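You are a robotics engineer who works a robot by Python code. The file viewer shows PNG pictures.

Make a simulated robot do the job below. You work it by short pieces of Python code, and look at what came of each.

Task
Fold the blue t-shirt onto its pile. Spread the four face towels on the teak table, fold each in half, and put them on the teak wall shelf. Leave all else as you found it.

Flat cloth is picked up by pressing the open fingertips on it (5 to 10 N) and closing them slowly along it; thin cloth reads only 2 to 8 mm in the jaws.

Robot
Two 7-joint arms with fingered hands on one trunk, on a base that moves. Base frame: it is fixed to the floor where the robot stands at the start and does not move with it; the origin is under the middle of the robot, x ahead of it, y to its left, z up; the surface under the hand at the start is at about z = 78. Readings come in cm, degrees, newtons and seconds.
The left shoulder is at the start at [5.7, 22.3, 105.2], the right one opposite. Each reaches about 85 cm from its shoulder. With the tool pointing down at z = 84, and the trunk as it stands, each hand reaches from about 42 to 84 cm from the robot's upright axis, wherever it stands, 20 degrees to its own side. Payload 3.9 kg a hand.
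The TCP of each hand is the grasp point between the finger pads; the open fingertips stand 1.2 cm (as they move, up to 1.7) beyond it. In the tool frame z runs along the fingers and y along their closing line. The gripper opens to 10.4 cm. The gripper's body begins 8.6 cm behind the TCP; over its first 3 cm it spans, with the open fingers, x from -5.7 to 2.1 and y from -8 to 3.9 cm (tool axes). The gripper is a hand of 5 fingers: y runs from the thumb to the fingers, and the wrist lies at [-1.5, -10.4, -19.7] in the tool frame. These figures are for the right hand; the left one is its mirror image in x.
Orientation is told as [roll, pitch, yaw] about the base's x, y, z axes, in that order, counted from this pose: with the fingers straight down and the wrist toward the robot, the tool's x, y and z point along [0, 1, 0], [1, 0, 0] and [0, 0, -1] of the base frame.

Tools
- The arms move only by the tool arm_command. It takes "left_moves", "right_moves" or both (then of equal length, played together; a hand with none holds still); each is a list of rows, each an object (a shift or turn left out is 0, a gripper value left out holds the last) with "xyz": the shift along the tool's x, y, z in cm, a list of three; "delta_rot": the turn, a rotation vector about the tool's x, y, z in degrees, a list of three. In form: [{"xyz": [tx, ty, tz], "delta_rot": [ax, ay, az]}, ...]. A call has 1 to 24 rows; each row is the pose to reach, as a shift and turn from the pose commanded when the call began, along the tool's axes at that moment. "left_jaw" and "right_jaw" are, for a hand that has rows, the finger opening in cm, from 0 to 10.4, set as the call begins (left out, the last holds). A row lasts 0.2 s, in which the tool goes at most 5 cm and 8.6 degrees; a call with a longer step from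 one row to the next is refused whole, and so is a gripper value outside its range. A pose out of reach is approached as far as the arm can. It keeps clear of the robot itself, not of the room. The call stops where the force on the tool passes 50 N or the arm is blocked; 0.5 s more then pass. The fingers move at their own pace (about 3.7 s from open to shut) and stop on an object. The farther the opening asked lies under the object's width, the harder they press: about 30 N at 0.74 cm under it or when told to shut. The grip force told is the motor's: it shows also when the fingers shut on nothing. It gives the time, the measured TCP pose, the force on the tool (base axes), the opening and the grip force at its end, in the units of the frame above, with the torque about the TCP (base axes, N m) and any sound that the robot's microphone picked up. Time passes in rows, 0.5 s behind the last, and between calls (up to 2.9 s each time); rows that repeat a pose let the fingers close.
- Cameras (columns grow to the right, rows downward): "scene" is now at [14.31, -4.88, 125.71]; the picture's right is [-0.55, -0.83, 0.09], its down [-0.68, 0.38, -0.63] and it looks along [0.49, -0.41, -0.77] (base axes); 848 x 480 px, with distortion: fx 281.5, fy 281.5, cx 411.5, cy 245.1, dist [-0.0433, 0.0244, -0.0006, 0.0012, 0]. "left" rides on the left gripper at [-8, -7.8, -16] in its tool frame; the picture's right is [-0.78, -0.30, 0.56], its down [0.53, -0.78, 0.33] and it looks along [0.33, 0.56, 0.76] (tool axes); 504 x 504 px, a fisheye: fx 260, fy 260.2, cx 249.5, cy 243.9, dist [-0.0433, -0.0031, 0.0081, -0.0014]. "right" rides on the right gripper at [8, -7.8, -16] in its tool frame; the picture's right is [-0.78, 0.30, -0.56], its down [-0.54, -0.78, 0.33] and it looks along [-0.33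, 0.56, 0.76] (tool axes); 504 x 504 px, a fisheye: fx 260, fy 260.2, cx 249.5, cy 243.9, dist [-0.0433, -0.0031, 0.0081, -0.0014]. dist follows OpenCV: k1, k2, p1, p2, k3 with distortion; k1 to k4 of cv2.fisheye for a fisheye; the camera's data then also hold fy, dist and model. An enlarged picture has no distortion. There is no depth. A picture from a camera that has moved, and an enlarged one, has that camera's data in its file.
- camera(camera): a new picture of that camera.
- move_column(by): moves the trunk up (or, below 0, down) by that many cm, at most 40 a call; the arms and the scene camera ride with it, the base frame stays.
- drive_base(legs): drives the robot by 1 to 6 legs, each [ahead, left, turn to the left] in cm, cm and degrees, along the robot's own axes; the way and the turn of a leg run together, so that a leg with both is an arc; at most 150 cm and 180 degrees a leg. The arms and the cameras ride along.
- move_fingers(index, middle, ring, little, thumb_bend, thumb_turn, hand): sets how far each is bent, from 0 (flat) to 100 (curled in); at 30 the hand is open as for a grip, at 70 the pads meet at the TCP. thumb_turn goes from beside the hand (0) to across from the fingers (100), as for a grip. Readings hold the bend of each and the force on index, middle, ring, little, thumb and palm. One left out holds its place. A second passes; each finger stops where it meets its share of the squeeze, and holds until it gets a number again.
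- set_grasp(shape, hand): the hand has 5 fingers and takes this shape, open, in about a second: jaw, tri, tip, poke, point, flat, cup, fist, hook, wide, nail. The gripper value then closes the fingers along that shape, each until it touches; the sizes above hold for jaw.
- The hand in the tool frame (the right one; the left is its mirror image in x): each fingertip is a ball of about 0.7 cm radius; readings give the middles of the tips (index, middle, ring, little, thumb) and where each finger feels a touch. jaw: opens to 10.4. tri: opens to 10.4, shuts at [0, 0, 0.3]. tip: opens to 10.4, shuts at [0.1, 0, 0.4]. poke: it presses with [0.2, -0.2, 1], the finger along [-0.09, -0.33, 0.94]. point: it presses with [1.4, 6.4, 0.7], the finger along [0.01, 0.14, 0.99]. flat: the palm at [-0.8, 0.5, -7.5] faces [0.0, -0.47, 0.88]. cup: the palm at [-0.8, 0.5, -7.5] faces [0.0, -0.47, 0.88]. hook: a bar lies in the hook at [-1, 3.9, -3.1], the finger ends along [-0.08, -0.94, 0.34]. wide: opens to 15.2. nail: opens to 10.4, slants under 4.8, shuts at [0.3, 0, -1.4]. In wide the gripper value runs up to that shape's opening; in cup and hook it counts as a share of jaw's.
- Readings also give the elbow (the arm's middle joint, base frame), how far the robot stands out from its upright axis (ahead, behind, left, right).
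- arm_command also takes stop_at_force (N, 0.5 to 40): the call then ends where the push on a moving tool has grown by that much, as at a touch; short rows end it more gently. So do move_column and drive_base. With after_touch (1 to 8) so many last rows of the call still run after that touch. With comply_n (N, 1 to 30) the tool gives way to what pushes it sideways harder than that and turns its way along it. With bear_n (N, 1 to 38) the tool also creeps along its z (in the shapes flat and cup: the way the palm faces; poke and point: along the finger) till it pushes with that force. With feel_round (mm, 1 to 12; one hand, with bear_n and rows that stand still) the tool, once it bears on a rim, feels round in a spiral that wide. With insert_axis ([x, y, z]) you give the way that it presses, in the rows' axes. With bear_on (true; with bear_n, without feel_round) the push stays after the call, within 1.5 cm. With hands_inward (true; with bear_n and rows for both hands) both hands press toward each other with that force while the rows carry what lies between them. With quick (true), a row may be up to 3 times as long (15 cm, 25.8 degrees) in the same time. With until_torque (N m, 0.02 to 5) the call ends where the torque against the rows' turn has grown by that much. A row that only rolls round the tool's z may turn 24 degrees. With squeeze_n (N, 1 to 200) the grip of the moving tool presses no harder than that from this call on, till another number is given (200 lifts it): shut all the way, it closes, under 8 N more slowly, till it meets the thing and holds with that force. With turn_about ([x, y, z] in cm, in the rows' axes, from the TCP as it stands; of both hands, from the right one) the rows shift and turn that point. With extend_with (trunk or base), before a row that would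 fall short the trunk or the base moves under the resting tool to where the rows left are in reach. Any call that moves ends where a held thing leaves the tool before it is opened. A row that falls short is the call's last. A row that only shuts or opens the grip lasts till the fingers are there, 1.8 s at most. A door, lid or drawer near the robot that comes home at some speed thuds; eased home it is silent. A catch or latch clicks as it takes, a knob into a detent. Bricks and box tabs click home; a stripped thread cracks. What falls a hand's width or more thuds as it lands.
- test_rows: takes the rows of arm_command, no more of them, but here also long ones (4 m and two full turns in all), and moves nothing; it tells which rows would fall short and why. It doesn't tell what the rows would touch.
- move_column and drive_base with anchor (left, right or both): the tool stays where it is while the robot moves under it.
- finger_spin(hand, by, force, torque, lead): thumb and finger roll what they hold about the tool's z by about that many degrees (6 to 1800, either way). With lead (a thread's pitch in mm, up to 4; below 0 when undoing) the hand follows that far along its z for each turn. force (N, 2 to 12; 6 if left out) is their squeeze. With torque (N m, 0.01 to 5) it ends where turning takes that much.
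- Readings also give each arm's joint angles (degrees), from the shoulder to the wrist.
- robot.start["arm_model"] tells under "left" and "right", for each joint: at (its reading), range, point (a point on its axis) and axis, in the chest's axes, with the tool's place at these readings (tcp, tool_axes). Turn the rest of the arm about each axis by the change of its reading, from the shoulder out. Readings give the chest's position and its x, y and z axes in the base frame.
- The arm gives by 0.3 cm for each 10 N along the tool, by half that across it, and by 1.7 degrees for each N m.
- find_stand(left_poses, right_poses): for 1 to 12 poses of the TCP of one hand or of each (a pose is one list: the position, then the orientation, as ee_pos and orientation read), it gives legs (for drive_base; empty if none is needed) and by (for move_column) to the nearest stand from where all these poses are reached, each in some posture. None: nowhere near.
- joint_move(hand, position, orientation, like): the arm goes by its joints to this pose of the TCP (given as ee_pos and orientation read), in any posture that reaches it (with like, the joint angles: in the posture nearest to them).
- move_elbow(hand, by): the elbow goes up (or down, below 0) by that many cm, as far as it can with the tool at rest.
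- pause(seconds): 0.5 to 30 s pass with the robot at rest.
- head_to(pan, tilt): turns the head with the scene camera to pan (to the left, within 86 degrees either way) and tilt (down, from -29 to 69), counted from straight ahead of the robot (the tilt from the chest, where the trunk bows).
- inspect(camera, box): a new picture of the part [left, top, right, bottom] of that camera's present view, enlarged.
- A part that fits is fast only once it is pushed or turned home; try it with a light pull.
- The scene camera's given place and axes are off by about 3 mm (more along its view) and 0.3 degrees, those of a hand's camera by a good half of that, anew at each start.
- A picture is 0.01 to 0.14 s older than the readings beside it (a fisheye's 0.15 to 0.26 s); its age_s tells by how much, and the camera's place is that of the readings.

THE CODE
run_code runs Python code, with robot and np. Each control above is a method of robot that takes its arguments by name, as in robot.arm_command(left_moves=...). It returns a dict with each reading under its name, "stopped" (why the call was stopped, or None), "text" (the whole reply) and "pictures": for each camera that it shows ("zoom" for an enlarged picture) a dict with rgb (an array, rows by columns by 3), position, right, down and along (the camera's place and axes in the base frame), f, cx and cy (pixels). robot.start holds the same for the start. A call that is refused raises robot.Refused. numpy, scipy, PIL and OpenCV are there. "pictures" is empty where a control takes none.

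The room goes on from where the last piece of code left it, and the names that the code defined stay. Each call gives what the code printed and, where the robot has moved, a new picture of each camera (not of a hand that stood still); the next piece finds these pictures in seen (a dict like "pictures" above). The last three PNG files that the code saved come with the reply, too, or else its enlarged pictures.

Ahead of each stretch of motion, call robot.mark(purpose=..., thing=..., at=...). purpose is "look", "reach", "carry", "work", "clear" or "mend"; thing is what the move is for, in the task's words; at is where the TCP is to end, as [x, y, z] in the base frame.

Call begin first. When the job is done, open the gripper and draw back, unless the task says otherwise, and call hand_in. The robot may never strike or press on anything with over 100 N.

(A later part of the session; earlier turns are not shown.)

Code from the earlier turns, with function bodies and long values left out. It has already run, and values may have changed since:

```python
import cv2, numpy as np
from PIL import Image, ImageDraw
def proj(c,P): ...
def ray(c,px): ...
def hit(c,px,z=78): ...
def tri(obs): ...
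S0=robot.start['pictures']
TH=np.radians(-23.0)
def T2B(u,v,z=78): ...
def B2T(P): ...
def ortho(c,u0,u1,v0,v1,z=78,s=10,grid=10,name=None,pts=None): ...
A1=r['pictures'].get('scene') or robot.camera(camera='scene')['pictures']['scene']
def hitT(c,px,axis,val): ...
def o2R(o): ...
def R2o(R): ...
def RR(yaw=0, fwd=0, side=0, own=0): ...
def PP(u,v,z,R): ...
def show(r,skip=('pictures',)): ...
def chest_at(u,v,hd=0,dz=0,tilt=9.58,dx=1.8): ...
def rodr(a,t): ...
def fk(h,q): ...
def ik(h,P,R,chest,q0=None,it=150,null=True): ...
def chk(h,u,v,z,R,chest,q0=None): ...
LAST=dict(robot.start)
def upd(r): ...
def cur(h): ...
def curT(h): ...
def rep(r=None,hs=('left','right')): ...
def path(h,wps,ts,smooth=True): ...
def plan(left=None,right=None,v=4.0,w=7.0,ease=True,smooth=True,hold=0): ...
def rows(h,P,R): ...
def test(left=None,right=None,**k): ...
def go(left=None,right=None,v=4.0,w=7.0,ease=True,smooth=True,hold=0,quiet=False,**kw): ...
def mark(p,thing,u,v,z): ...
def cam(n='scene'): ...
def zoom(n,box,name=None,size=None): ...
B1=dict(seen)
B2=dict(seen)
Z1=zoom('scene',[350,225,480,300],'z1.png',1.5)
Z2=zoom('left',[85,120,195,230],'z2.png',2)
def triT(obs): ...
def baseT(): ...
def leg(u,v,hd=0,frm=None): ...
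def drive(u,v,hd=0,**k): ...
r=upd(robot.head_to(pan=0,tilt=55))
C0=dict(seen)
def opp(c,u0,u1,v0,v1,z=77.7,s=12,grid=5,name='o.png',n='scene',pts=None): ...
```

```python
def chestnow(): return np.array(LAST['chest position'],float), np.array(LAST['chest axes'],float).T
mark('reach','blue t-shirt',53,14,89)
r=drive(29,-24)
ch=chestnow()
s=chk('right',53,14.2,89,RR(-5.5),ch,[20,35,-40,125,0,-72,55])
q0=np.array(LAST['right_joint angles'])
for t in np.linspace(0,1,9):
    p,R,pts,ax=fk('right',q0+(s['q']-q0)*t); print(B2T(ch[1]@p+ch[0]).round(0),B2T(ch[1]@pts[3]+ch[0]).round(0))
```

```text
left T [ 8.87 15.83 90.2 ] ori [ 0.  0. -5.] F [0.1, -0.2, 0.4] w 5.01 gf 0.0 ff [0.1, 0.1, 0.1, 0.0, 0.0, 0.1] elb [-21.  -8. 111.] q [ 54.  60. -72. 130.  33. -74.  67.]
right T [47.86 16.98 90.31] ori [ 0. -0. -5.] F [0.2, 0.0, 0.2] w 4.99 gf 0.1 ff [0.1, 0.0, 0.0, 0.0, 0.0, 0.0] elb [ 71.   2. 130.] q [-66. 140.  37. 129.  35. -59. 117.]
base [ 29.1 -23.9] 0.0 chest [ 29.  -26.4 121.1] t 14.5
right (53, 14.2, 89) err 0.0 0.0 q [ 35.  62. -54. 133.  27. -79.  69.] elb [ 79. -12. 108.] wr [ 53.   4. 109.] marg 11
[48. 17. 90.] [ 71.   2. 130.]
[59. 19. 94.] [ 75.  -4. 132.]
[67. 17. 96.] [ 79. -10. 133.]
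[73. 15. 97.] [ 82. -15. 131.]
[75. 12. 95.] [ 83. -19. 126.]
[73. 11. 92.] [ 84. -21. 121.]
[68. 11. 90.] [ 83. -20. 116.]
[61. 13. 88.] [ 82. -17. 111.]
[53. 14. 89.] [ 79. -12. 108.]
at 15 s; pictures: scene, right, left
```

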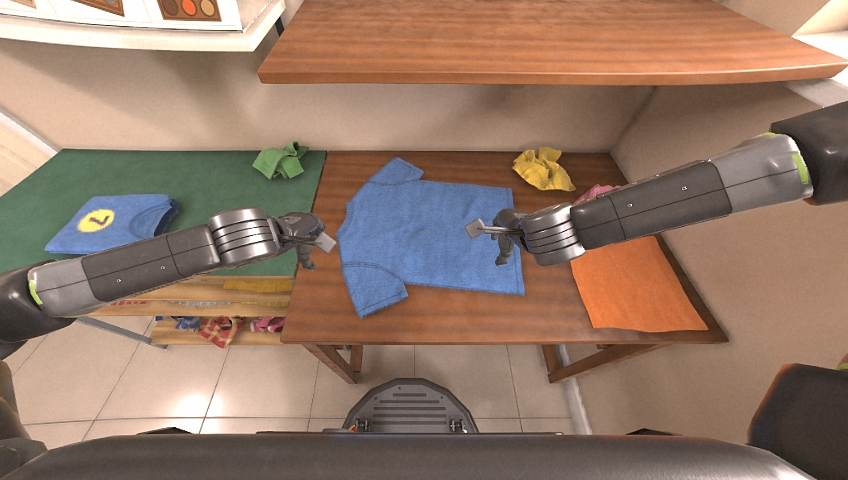

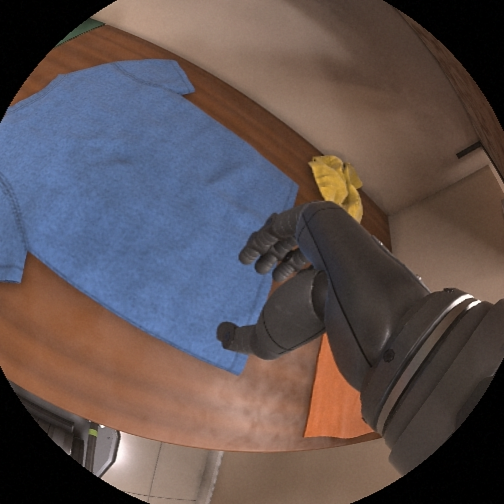

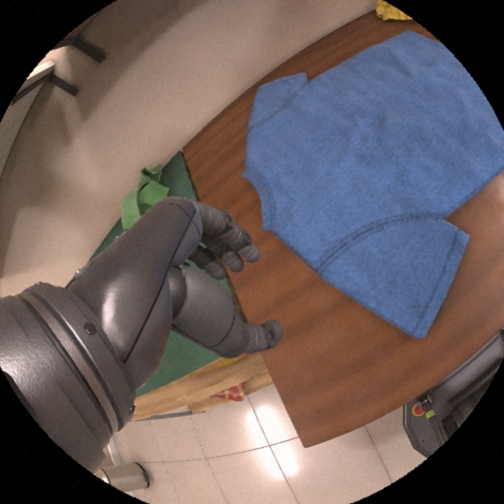

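```python
NC=np.array([8.55,35.4]); ea=np.array([0.9939,-0.1104]); eb=np.array([0.1104,0.9939]); SY=-6.3
def S(a,b): p=NC+a*ea+b*eb; return [float(p[0]),float(p[1])]
def jmove(h,u,v,z,R,like=None):
    k={} if like is None else dict(like=[float(x) for x in like])
    r=upd(robot.joint_move(hand=h,position=[float(x) for x in T2B(u,v,z)],orientation=[float(x) for x in R2o(R)],**k)); rep(r,(h,)); return r
r=jmove('right',53,14.2,89,RR(SY),s['q'])
GL=S(13.3,-25.3); GR=S(47.0,-15.9); print(GL,GR)
mark('reach','blue t-shirt',*GL,81)
if test([GL+[81,RR(SY)]],[GR+[81,RR(SY)]]):
    r=go([GL+[81,RR(SY)]],[GR+[81,RR(SY)]],left_jaw=4,right_jaw=4)
```

```text
right T [53.01 14.21 89.04] ori [-0.  0. -6.] F [-0.3, -0.4, 0.2] w 4.99 gf 0.0 ff [0.0, 0.1, 0.0, 0.1, 0.0, 0.0] elb [ 79. -12. 107.] q [ 33.  61. -52. 133.  27. -82.  69.]
base [ 29.1 -23.9] 0.0 chest [ 29.  -26.5 121.1] t 18.3
[18.975749999999998, 8.786010000000001] [53.50794, 14.408189999999998]
N 5 ['every row is in reach']
  | left joints allow a turn about the tool's z of: [260.0, -40.0]
  | right joints allow a turn about the tool's z of: [100.0, -240.0]
left T [18.96  8.81 80.97] ori [ 0.  0. -6.] F [0.1, -0.3, 0.4] w 3.98 gf 0.0 ff [0.1, 0.0, 0.0, 0.0, 0.0, 0.1] elb [-14.  -6. 102.] q [ 41.  42. -83. 129.   8. -84.  80.]
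right T [53.51 14.49 80.96] ori [ 0. -0. -6.] F [0.1, 0.1, 0.2] w 3.96 gf 0.0 ff [0.1, 0.0, 0.1, 0.0, 0.1, 0.1] elb [ 78. -14. 104.] q [ 25.  58. -56. 124.  16. -71.  71.]
base [ 29.1 -23.9] 0.0 chest [ 29.1 -26.5 121.1] t 20.4
at 20 s; pictures: scene, right, left
```

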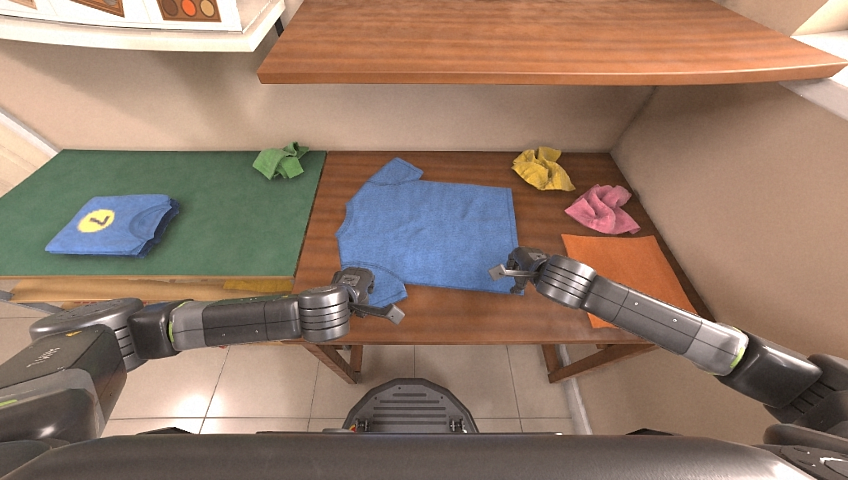

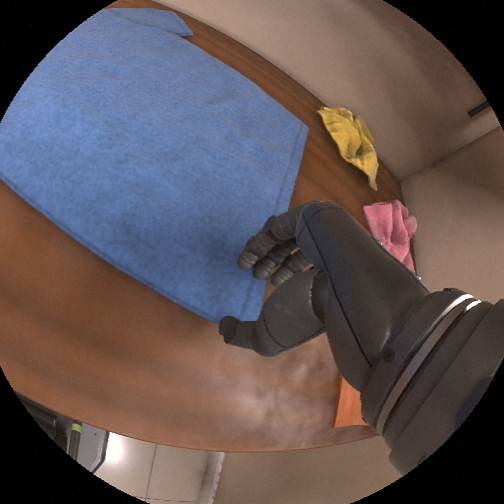

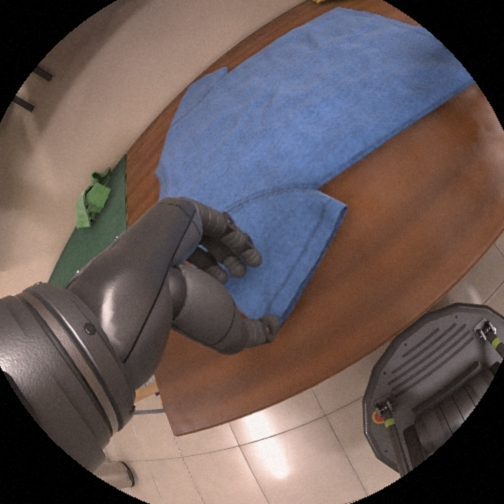

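```python
def tips(h):
    P,R=cur(h); return B2T(P+np.array(LAST[h+'_fingertips'])@R.T)
def handview(h,z=77.4,half=9,name=None,s=35):
    c=cam(h); p=curT(h)
    zc=zoom(h,[150,190,370,410]) if h=='left' else zoom(h,[130,190,350,410])
    return ortho(zc,p[0]-half,p[0]+half,p[1]-half,p[1]+half,z=z,s=s,grid=2,name=name,pts=tips(h))
a=handview('left'); b=handview('right'); n=min(a.shape[0],b.shape[0])
Image.fromarray(np.hstack([a[:n],b[:n]])).save('h.png'); print(tips('left').round(1),tips('right').round(1))
```

```text
[[19.8 11.4 80.6]
 [18.1 11.6 80.5]
 [16.6 11.9 81. ]
 [14.9 12.2 82.2]
 [18.6  6.  80.6]] [[53.2 17.1 80.6]
 [54.9 17.1 80.5]
 [56.5 17.  81. ]
 [58.1 16.9 82.2]
 [53.2 11.7 80.6]]
at 20 s; pictures: h.png
```

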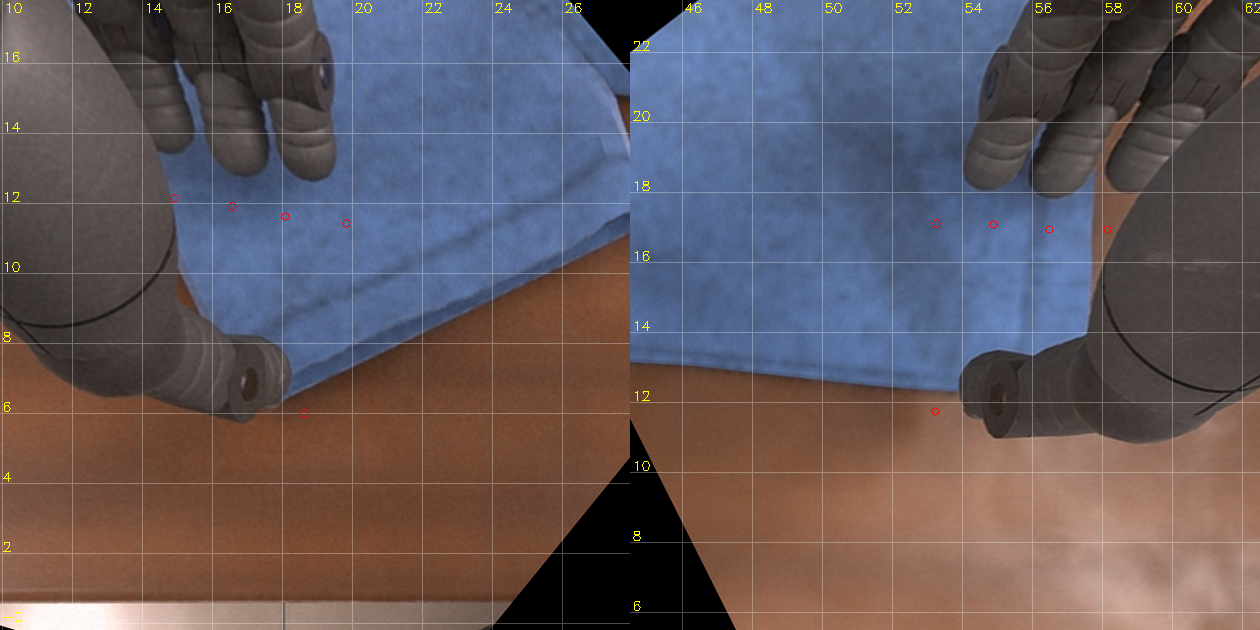

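```python
def still(hs,n,**kw):
    r=upd(robot.arm_command(**{h+'_moves':[{'xyz':[0,0,0]}]*n for h in hs},**kw)); rep(r,hs); return r
BOTH=('left','right')
mark('reach','blue t-shirt',*GL,78.5)
r=still(BOTH,10,bear_n=7)
print(tips('left').round(2),tips('right').round(2))
```

```text
| left joints allow a turn about the tool's z of: [70.0, -40.0]
  | right joints allow a turn about the tool's z of: [60.0, -240.0]
left T [18.93  8.82 79.31] ori [ 0. -1. -6.] F [0.4, 0.8, 7.7] w 3.91 gf 0.2 ff [0.0, 0.0, 0.0, 0.1, 0.0, 0.0] elb [-14.  -6. 101.] q [ 39.  42. -84. 126.   5. -82.  80.]
right T [53.47 14.48 79.38] ori [ 0. -1. -6.] F [-0.3, -0.1, 7.6] w 3.89 gf 0.0 ff [0.0, 0.1, 0.1, 0.0, 0.0, 0.0] elb [ 78. -14. 104.] q [ 23.  57. -56. 121.  13. -68.  72.]
base [ 29.1 -23.9] 0.0 chest [ 29.  -26.7 121.1] t 22.9
[[19.81 11.46 78.95]
 [18.08 11.66 78.9 ]
 [16.56 11.92 79.33]
 [14.9  12.15 80.57]
 [18.62  6.01 78.92]] [[53.2  17.11 79.03]
 [54.84 17.08 79.  ]
 [56.45 16.95 79.41]
 [58.09 16.92 80.61]
 [53.19 11.73 79.03]]
at 23 s; pictures: scene, right, left
```

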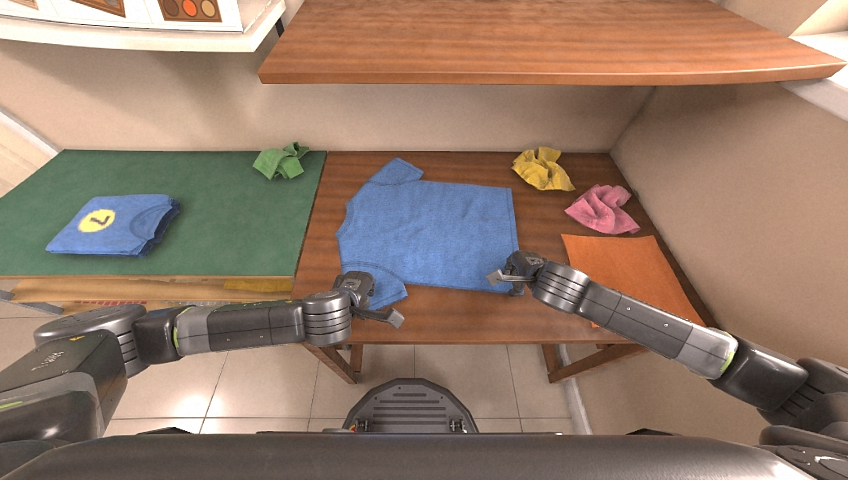

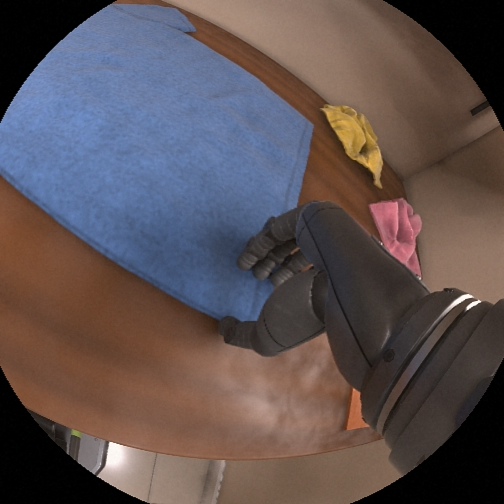

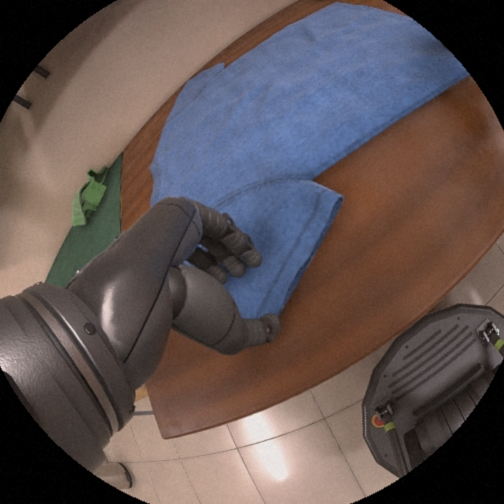

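```python
r=still(BOTH,8,bear_n=7,left_jaw=0,right_jaw=0)
def hz(name='h.png',hs=BOTH):
    ims=[zoom(h,[180,210,340,370] if h=='left' else [160,210,320,370])['rgb'] for h in hs]
    Image.fromarray(np.hstack(ims)).resize((700*len(hs),700),Image.LANCZOS).save(name)
hz()
```

```text
| left joints allow a turn about the tool's z of: [70.0, -40.0]
  | right joints allow a turn about the tool's z of: [60.0, -240.0]
left T [18.9   8.87 79.37] ori [ 0. -0. -6.] F [0.4, 0.7, 6.1] w 0.0 gf 29.8 ff [0.1, 0.0, 0.0, 0.0, 0.0, 0.0] elb [-13.  -6. 101.] q [ 39.  41. -84. 126.   6. -82.  80.]
right T [53.41 14.55 79.48] ori [ 0. -0. -6.] F [0.7, 0.2, 7.4] w 0.0 gf 30.0 ff [0.1, 0.1, 0.0, 0.0, 0.1, 0.0] elb [ 78. -14. 104.] q [ 24.  57. -56. 121.  13. -69.  71.]
base [ 29.1 -23.9] 0.0 chest [ 29.  -26.6 121.1] t 26.7
at 28 s; pictures: scene, right, left, h.png
```

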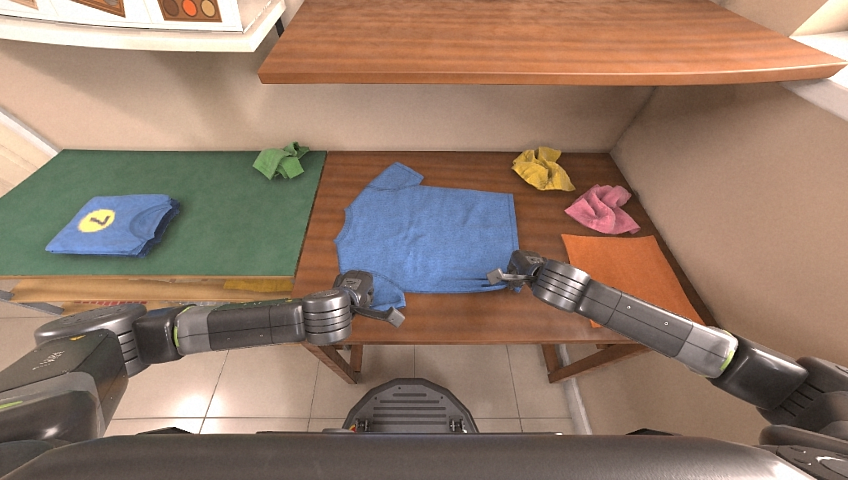

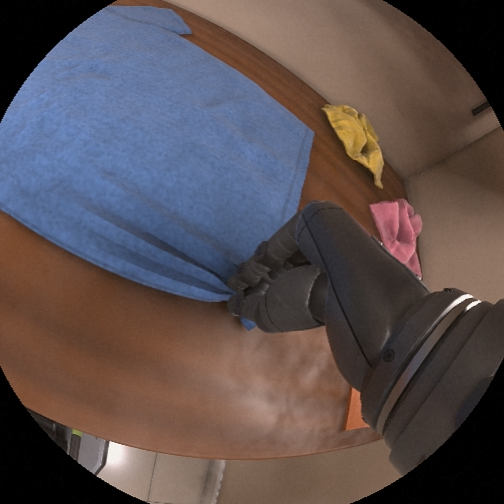

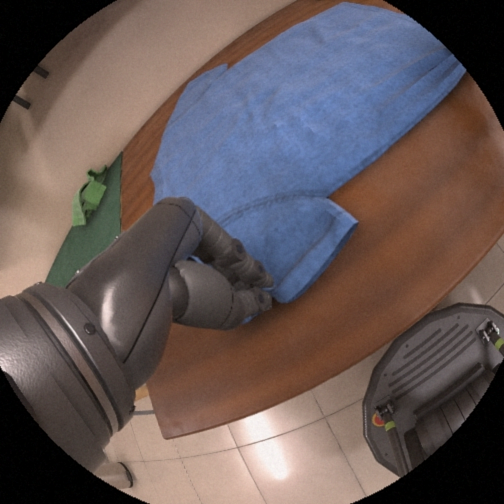

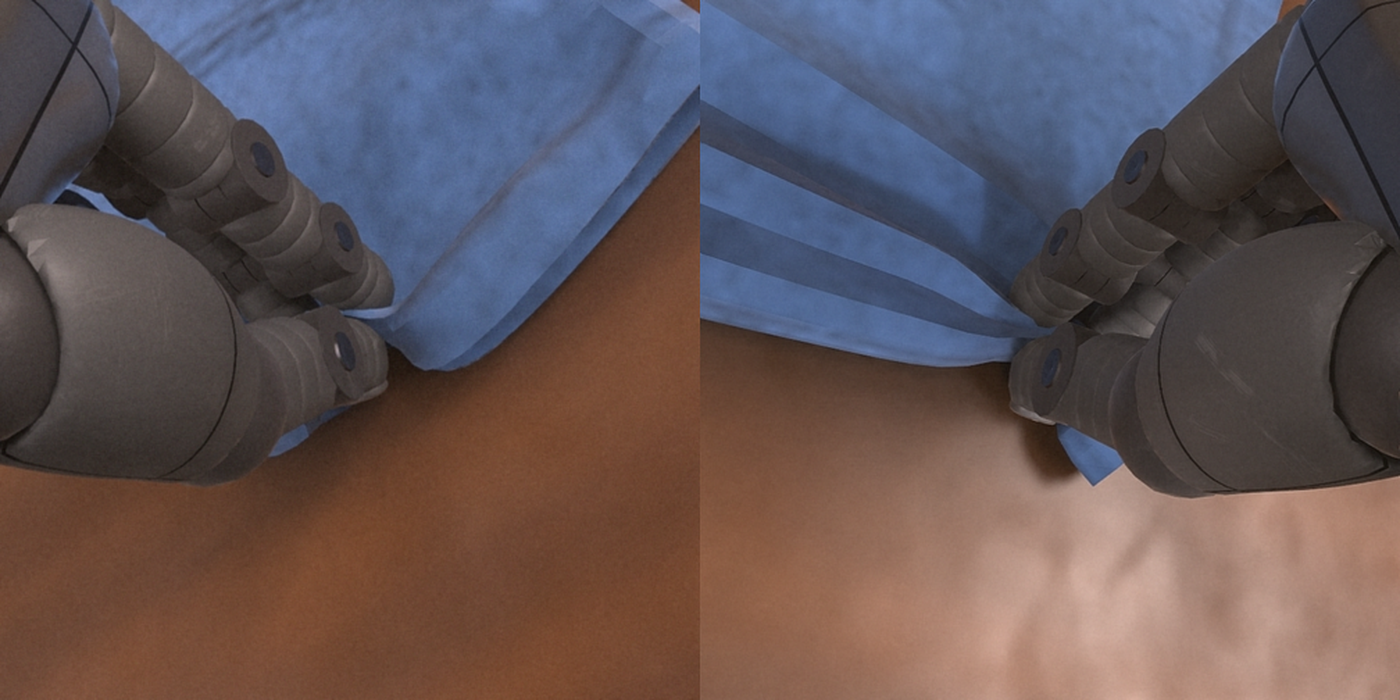

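```python
zc=opp(seen['scene'],0,70,0,68,z=78.3,s=14)
```

```text
at 28 s; pictures: o.png
```

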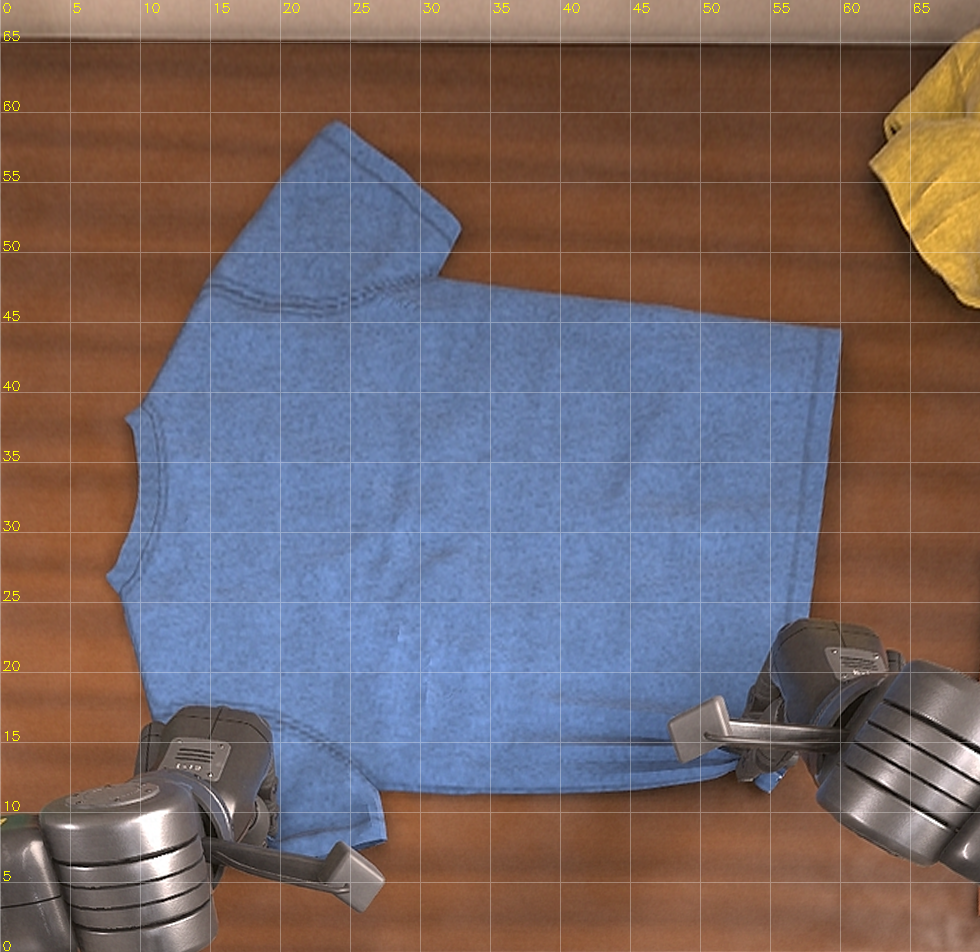

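```python
BOX={'teak':([4,29.5,116.6],[97,67,119.6]),'white':([-100,38,115.5],[0.5,67,150]),'upper':([-100,36,153],[100,67,160]),'wall':([-200,66.5,0],[200,90,300]),'rwall':([101,-200,0],[130,90,300]),'sill':([97.5,-80,111],[110,46,116]),
 'brk1':([7,43,106],[11,67,117]),'brk2':([89,43,106],[93,67,117]),'brk3':([-6,45,106],[-2,67,117]),'table':([-1,0,72],[100,66,78]),'rack':([-95,16.5,72],[-1,66,78])}
def dbox(p,b): return np.linalg.norm(np.maximum(0,np.maximum(np.array(b[0])-p,p-np.array(b[1]))))
def handpts(h):
    m=1 if h=='right' else -1
    return [(np.array([m*-1.5,-10.4,-19.7]),6.8,'wrist'),(np.array([m*8,-7.8,-16.5]),2.6,'cam'),(np.array([m*-1.7,-1,-10]),4.6,'palm'),(np.array([m*-1.7,-6,-14.5]),4.5,'heel'),(np.array([m*-1.7,2.5,-7]),3.2,'knuckle')]
def clear(left=None,right=None,**k):
    out=plan(left,right,**k)
    for h,(P,R) in out.items():
        worst={}
        for Pi,Ri in zip(P,R):
            for q,rad,n in handpts(h):
                p=B2T(Pi+Ri@q)
                for bn,b in BOX.items():
                    d=dbox(p,b)-rad
                    if d<worst.get(bn,(99,))[0]: worst[bn]=(round(d,1),n)
        print(h,{a:b for a,b in worst.items() if b[0]<6})
NC=np.array([8.25,32.7])
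def toS(p): d=np.array(p[:2])-NC; return d@ea,d@eb
def arc(a,b0,b1,H,z0,z1,l0,l1,n=8,yaw=SY):
    o=[]
    for t in np.linspace(0,1,n+1)[1:]:
        th=np.pi*t
        o.append(S(a,b0+(b1-b0)*(1-np.cos(th))/2)+[z0+(z1-z0)*t+H*np.sin(th),RR(yaw,l0+(l1-l0)*t)])
    return o
aL,bL=toS(curT('left')); aR,bR=toS(curT('right')); print(aL,bL,aR,bR)
WL=arc(aL,bL,2.6,9.5,79.4,81.0,0,-20); WR=arc(aR,bR,-5.8,5,79.5,80.8,0,-30)
clear(WL,WR); ok=test(WL,WR,v=2.5)
if ok:
    mark('work','blue t-shirt',*WL[-1][:3]); r=go(WL,WR,v=2.5); hz()
```

```text
13.212996079015115 -22.51055911899661 46.891046295886134 -13.057111335512385
left {'teak': (np.float64(2.0), 'wrist'), 'table': (np.float64(5.5), 'knuckle')}
right {'table': (np.float64(4.5), 'knuckle')}
N 16 ['every row is in reach']
  | left joints allow a turn about the tool's z of: [50.0, -50.0]
  | right joints allow a turn about the tool's z of: [110.0, -100.0]
left T [21.81 33.73 80.56] ori [-2. 20. -7.] F [-0.4, -1.2, 0.8] w 0.0 gf 29.9 ff [0.0, 0.0, 0.0, 0.0, 0.0, 0.0] elb [  1.   6. 106.] q [ 62.  12. -69.  56.  51. -70.  35.]
right T [54.24 21.66 80.43] ori [-3. 30. -7.] F [0.0, 0.3, 0.2] w 0.0 gf 30.2 ff [0.1, 0.1, 0.0, 0.2, 0.0, 0.0] elb [ 71.  -3. 104.] q [ 46.  40. -55.  88.  50. -88.  42.]
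base [ 29.1 -23.9] 0.0 chest [ 29.1 -26.3 121. ] t 31.9
at 33 s; pictures: scene, right, left, h.png
```

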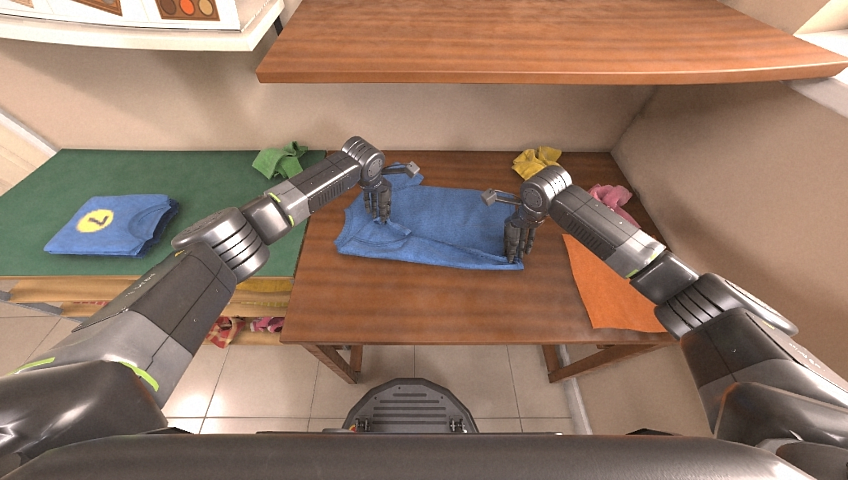

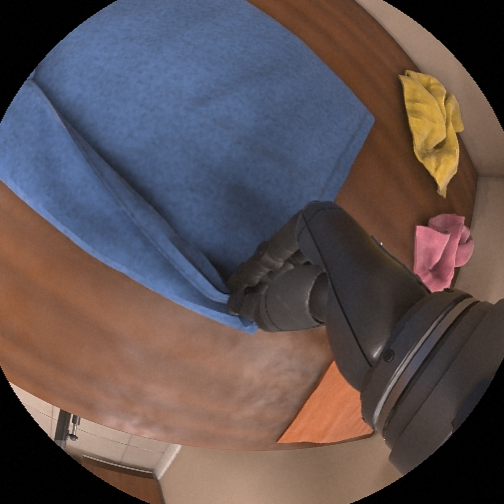

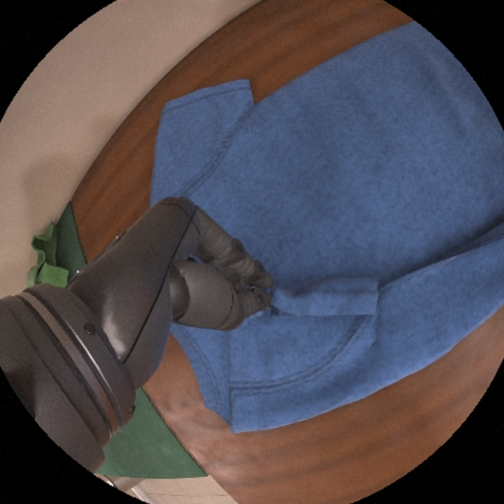

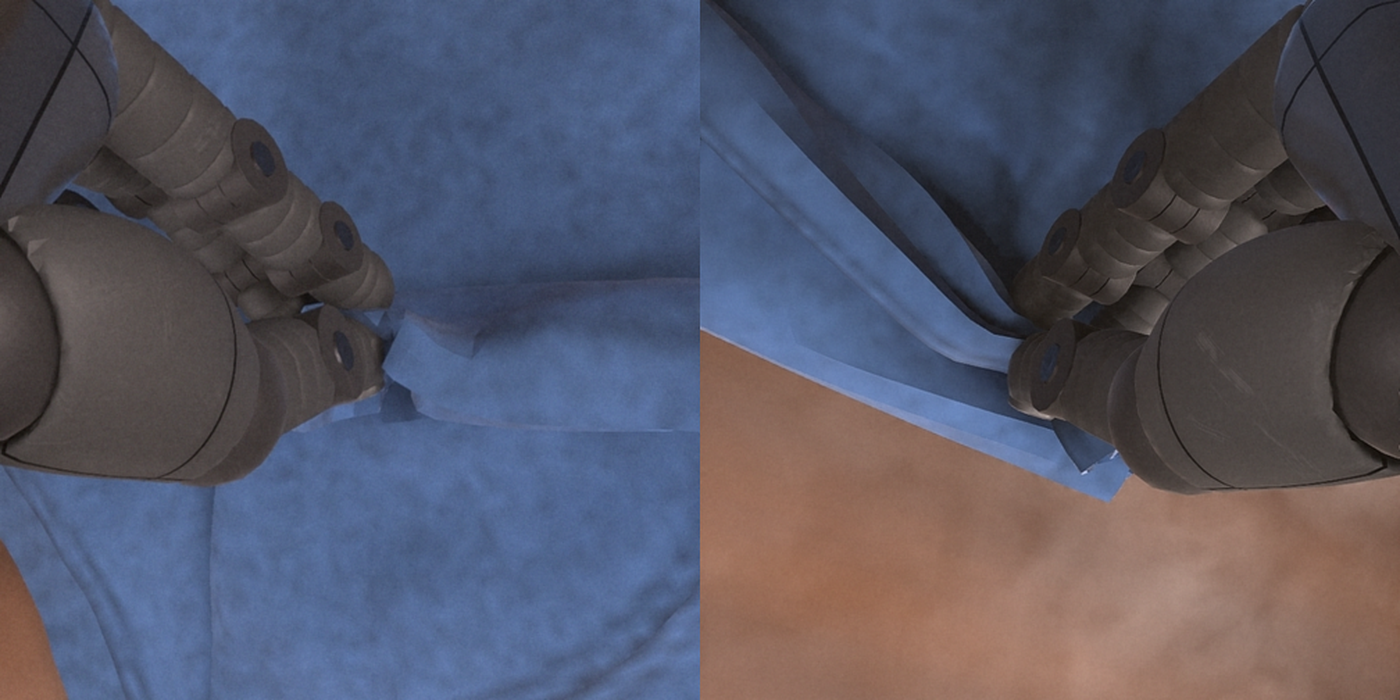

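```python
zc=opp(seen['scene'],0,70,10,62,z=78.5,s=16,pts=[S(a,-9.9) for a in range(0,51,5)]+[S(a,9.9) for a in range(0,51,5)])
```

```text
at 34 s; pictures: o.png
```

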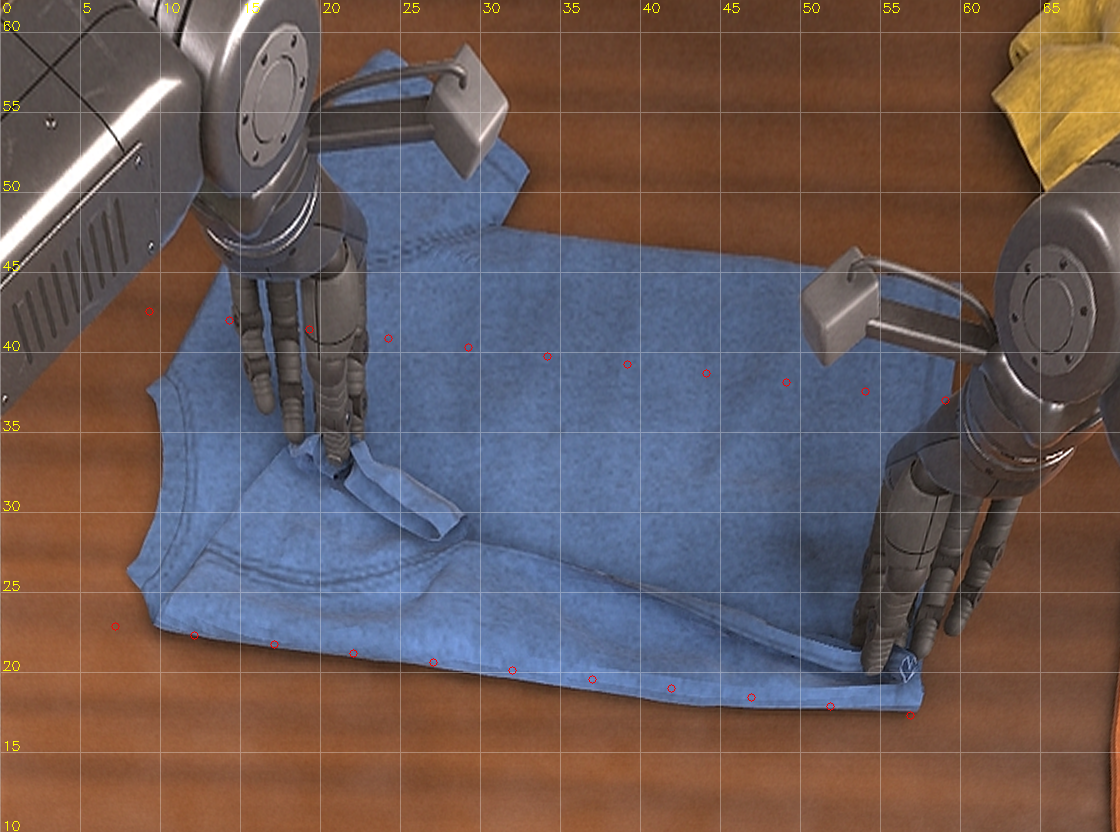

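```python
aL,bL=toS(curT('left')); aR,bR=toS(curT('right'))
WL=[S(aL,bL+1.5)+[80.7,RR(SY,-10)],S(aL,bL+7.5)+[80.3,RR(SY,0)],S(aL,bL+9)+[84.5,RR(SY,0)]]
WR=[S(aR,bR+1.5)+[80.6,RR(SY,-12)],S(aR,bR+8.5)+[80.2,RR(SY,0)],S(aR,bR+11)+[85,RR(SY,0)]]
clear(WL,WR); ok=test(WL,WR,v=2.0,w=4)
if ok:
    mark('clear','blue t-shirt',*WL[-1][:3]); r=go(WL,WR,v=2.0,w=4,left_jaw=3,right_jaw=3); hz()
    zc=opp(cam(),0,70,10,62,z=78.5,s=16,pts=[S(a,-9.9) for a in range(0,51,5)]+[S(a,9.9) for a in range(0,51,5)])
```

```text
left {'teak': (np.float64(5.6), 'wrist'), 'table': (np.float64(5.3), 'knuckle')}
right {'table': (np.float64(4.5), 'knuckle')}
N 13 ['every row is in reach']
  | left joints allow a turn about the tool's z of: [40.0, -50.0]
  | right joints allow a turn about the tool's z of: [120.0, -110.0]
left T [22.74 42.72 84.46] ori [-0.  0. -6.] F [0.2, -0.2, 0.1] w 3.17 gf 0.0 ff [0.0, 0.1, 0.0, 0.0, 0.0, 0.0] elb [  3.   7. 108.] q [ 66.   9. -70.  50.  39. -54.  39.]
right T [55.49 32.66 84.91] ori [ 0.  0. -7.] F [0.0, 0.2, 0.2] w 3.13 gf 0.0 ff [0.0, 0.0, 0.0, 0.0, 0.0, 0.0] elb [ 72.  -3. 104.] q [ 47.  42. -53.  90.  33. -66.  47.]
base [ 29.1 -23.9] 0.0 chest [ 29.1 -26.3 121.1] t 37.2
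at 37 s; pictures: scene, right, left, h.png, o.png
```

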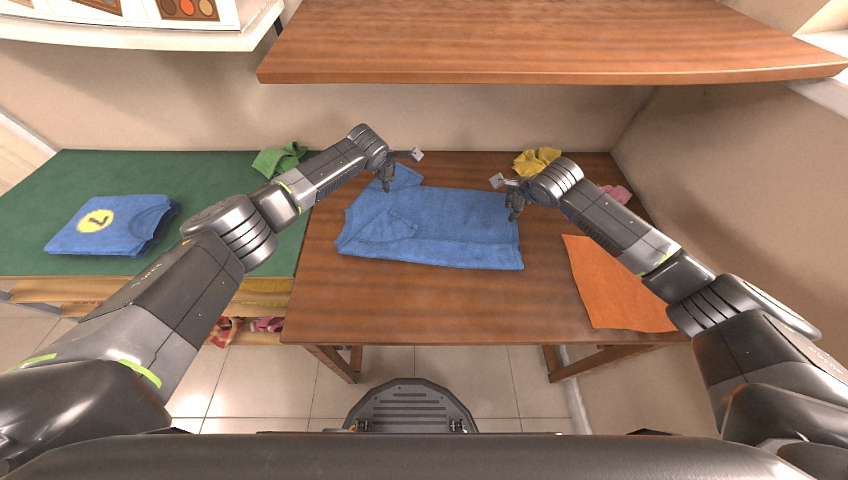

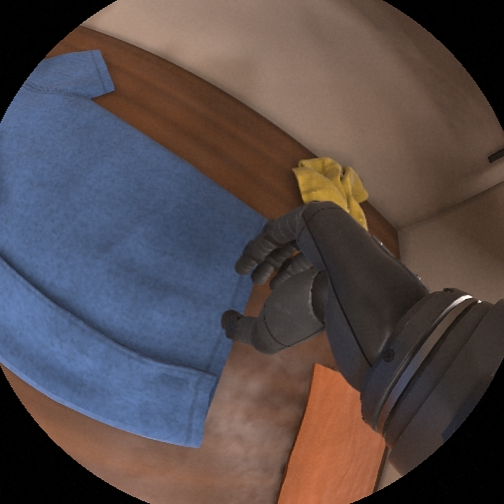

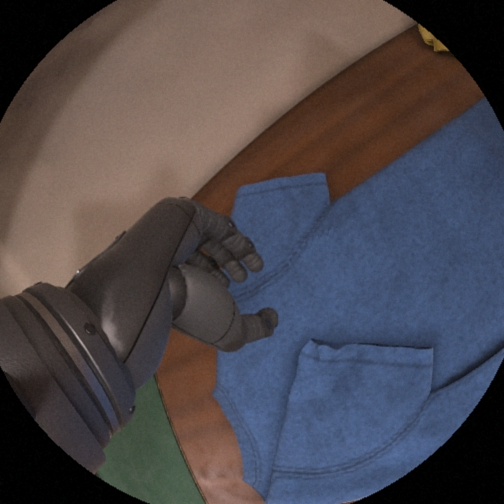

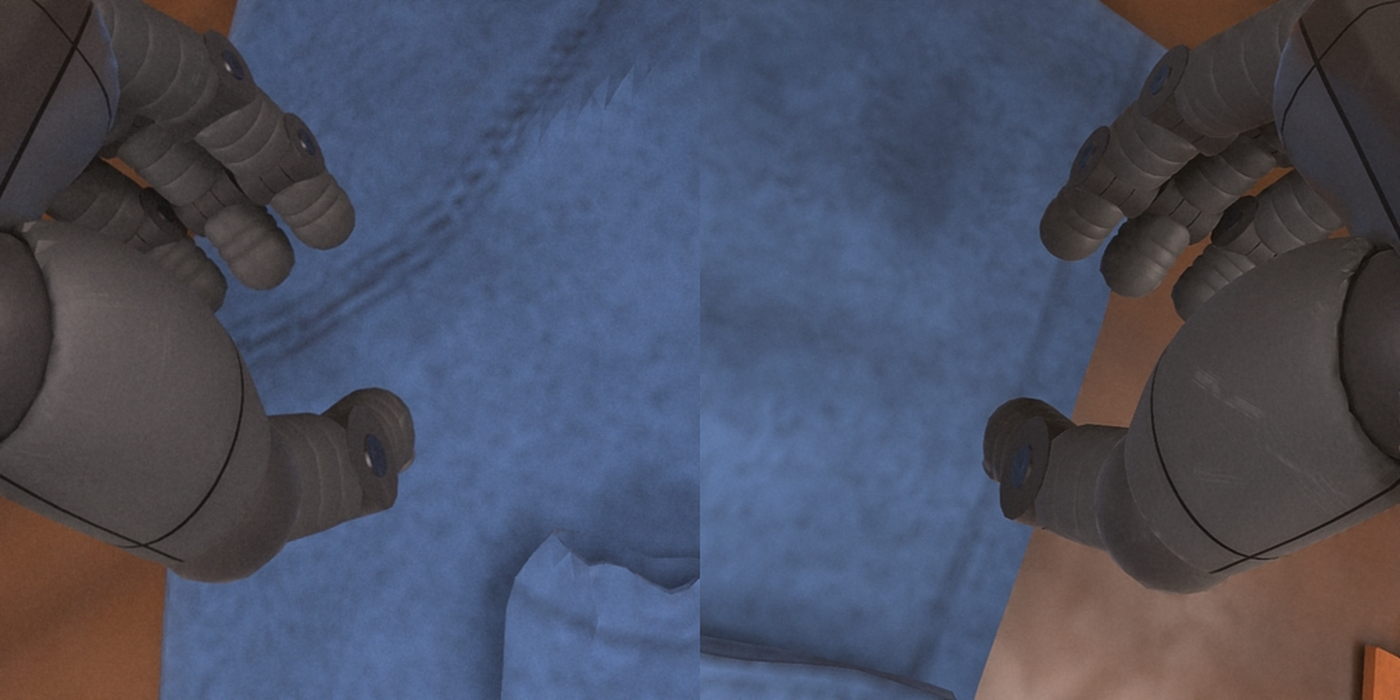

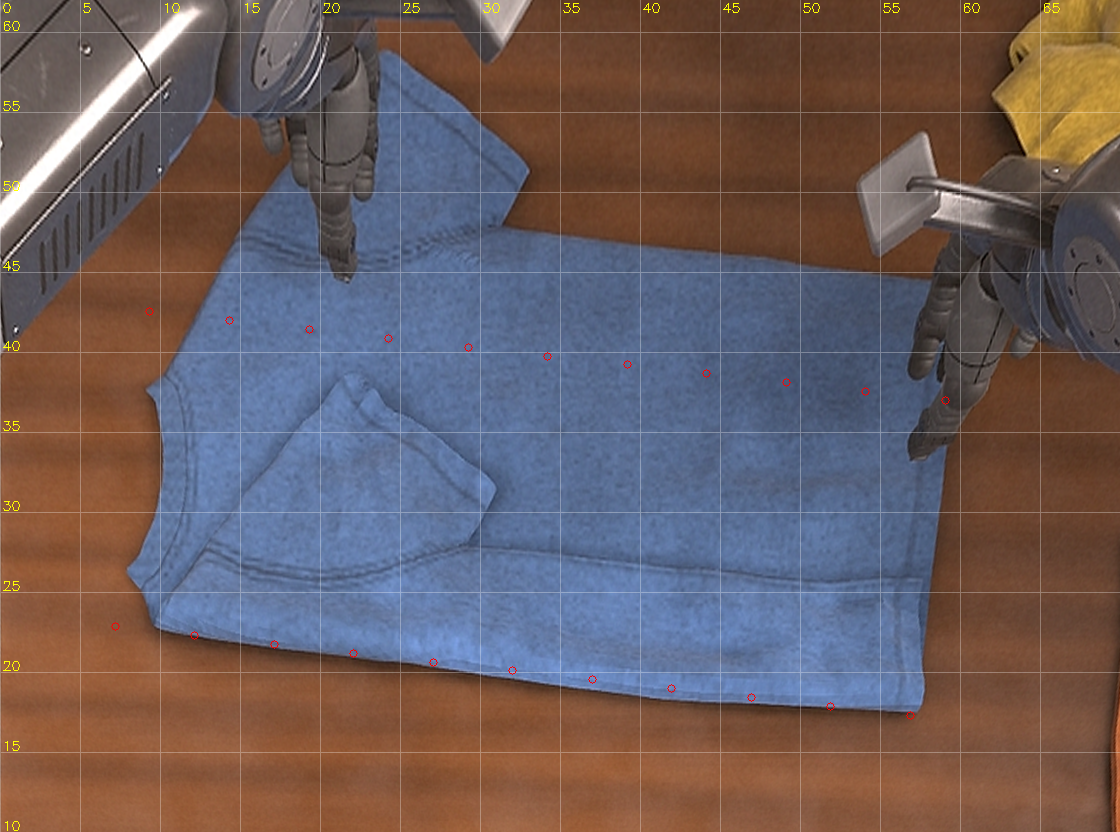

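```python
GL=S(13.5,26.0); GR=S(47.2,16.0); print(GL,GR)
mark('reach','blue t-shirt',*GL,81)
r=drive(33,-18.5)
r=upd(robot.move_column(by=-15,anchor='both')); rep(r); print(LAST['chest axes'])
WL=[GL+[81,RR(SY)]]; WR=[GR+[81,RR(SY)]]
clear(WL,WR)
if test(WL,WR):
    r=go(WL,WR,left_jaw=3.6,right_jaw=3.6)
    a=handview('left',z=78.3); b=handview('right',z=78.3); n=min(a.shape[0],b.shape[0])
    Image.fromarray(np.hstack([a[:n],b[:n]])).save('h.png')
```

```text
[24.538050000000002, 57.051] [56.92848, 43.39152]
left T [26.64 48.09 84.56] ori [-0.  0. -6.] F [0.4, -0.3, 0.2] w 3.17 gf 0.0 ff [0.0, 0.0, 0.1, 0.0, 0.0, 0.1] elb [  7.  13. 108.] q [ 66.   9. -70.  50.  39. -54.  39.]
right T [59.31 37.97 84.92] ori [ 0.  0. -6.] F [-0.3, 0.4, 0.5] w 3.13 gf 0.2 ff [0.0, 0.0, 0.0, 0.0, 0.1, 0.0] elb [ 76.   2. 104.] q [ 47.  42. -53.  90.  33. -67.  48.]
base [ 33.  -18.9] 0.0 chest [ 33.  -20.9 121.1] t 38.9
left T [26.64 48.08 84.68] ori [-0. -0. -6.] F [0.0, -0.2, 0.3] w 3.17 gf 0.0 ff [0.0, 0.1, 0.0, 0.1, 0.0, 0.0] elb [ 2. 18. 97.] q [ 83.  18. -64.  76.  43. -79.  44.]
right T [59.35 37.95 85.  ] ori [ 0.  0. -7.] F [0.6, 0.3, 0.4] w 3.13 gf 0.1 ff [0.1, 0.0, 0.1, 0.0, 0.1, 0.1] elb [79.  7. 93.] q [ 65.  48. -44. 108.  44. -90.  47.]
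base [ 33.  -18.9] 0.0 chest [ 33.  -16.6 105.7] t 41.9
[[0.9077, -0.3844, -0.1683], [0.3901, 0.9208, 0.001], [0.1546, -0.0665, 0.9857]]
left {'wall': (np.float64(3.6), 'knuckle'), 'brk1': (np.float64(5.3), 'wrist')}
right {}
N 3 ['every row is in reach']
  | left joints allow a turn about the tool's z of: [30.0, -30.0]
  | right joints allow a turn about the tool's z of: [120.0, -120.0]
left T [24.56 57.04 80.85] ori [-0.  0. -6.] F [0.5, 0.2, 0.2] w 3.66 gf 0.0 ff [0.1, 0.0, 0.0, 0.1, 0.1, 0.0] elb [ 9. 19. 99.] q [ 86.   6. -62.  39.  46. -62.  25.]
right T [56.85 43.39 80.91] ori [ 0.  0. -6.] F [0.0, -0.1, 0.1] w 3.59 gf 0.0 ff [0.1, 0.0, 0.1, 0.0, 0.1, 0.1] elb [75. 10. 92.] q [ 66.  39. -48.  95.  38. -83.  44.]
base [ 33.  -18.9] 0.0 chest [ 33.  -16.5 105.7] t 43.1
at 43 s; pictures: scene, right, left, h.png
```

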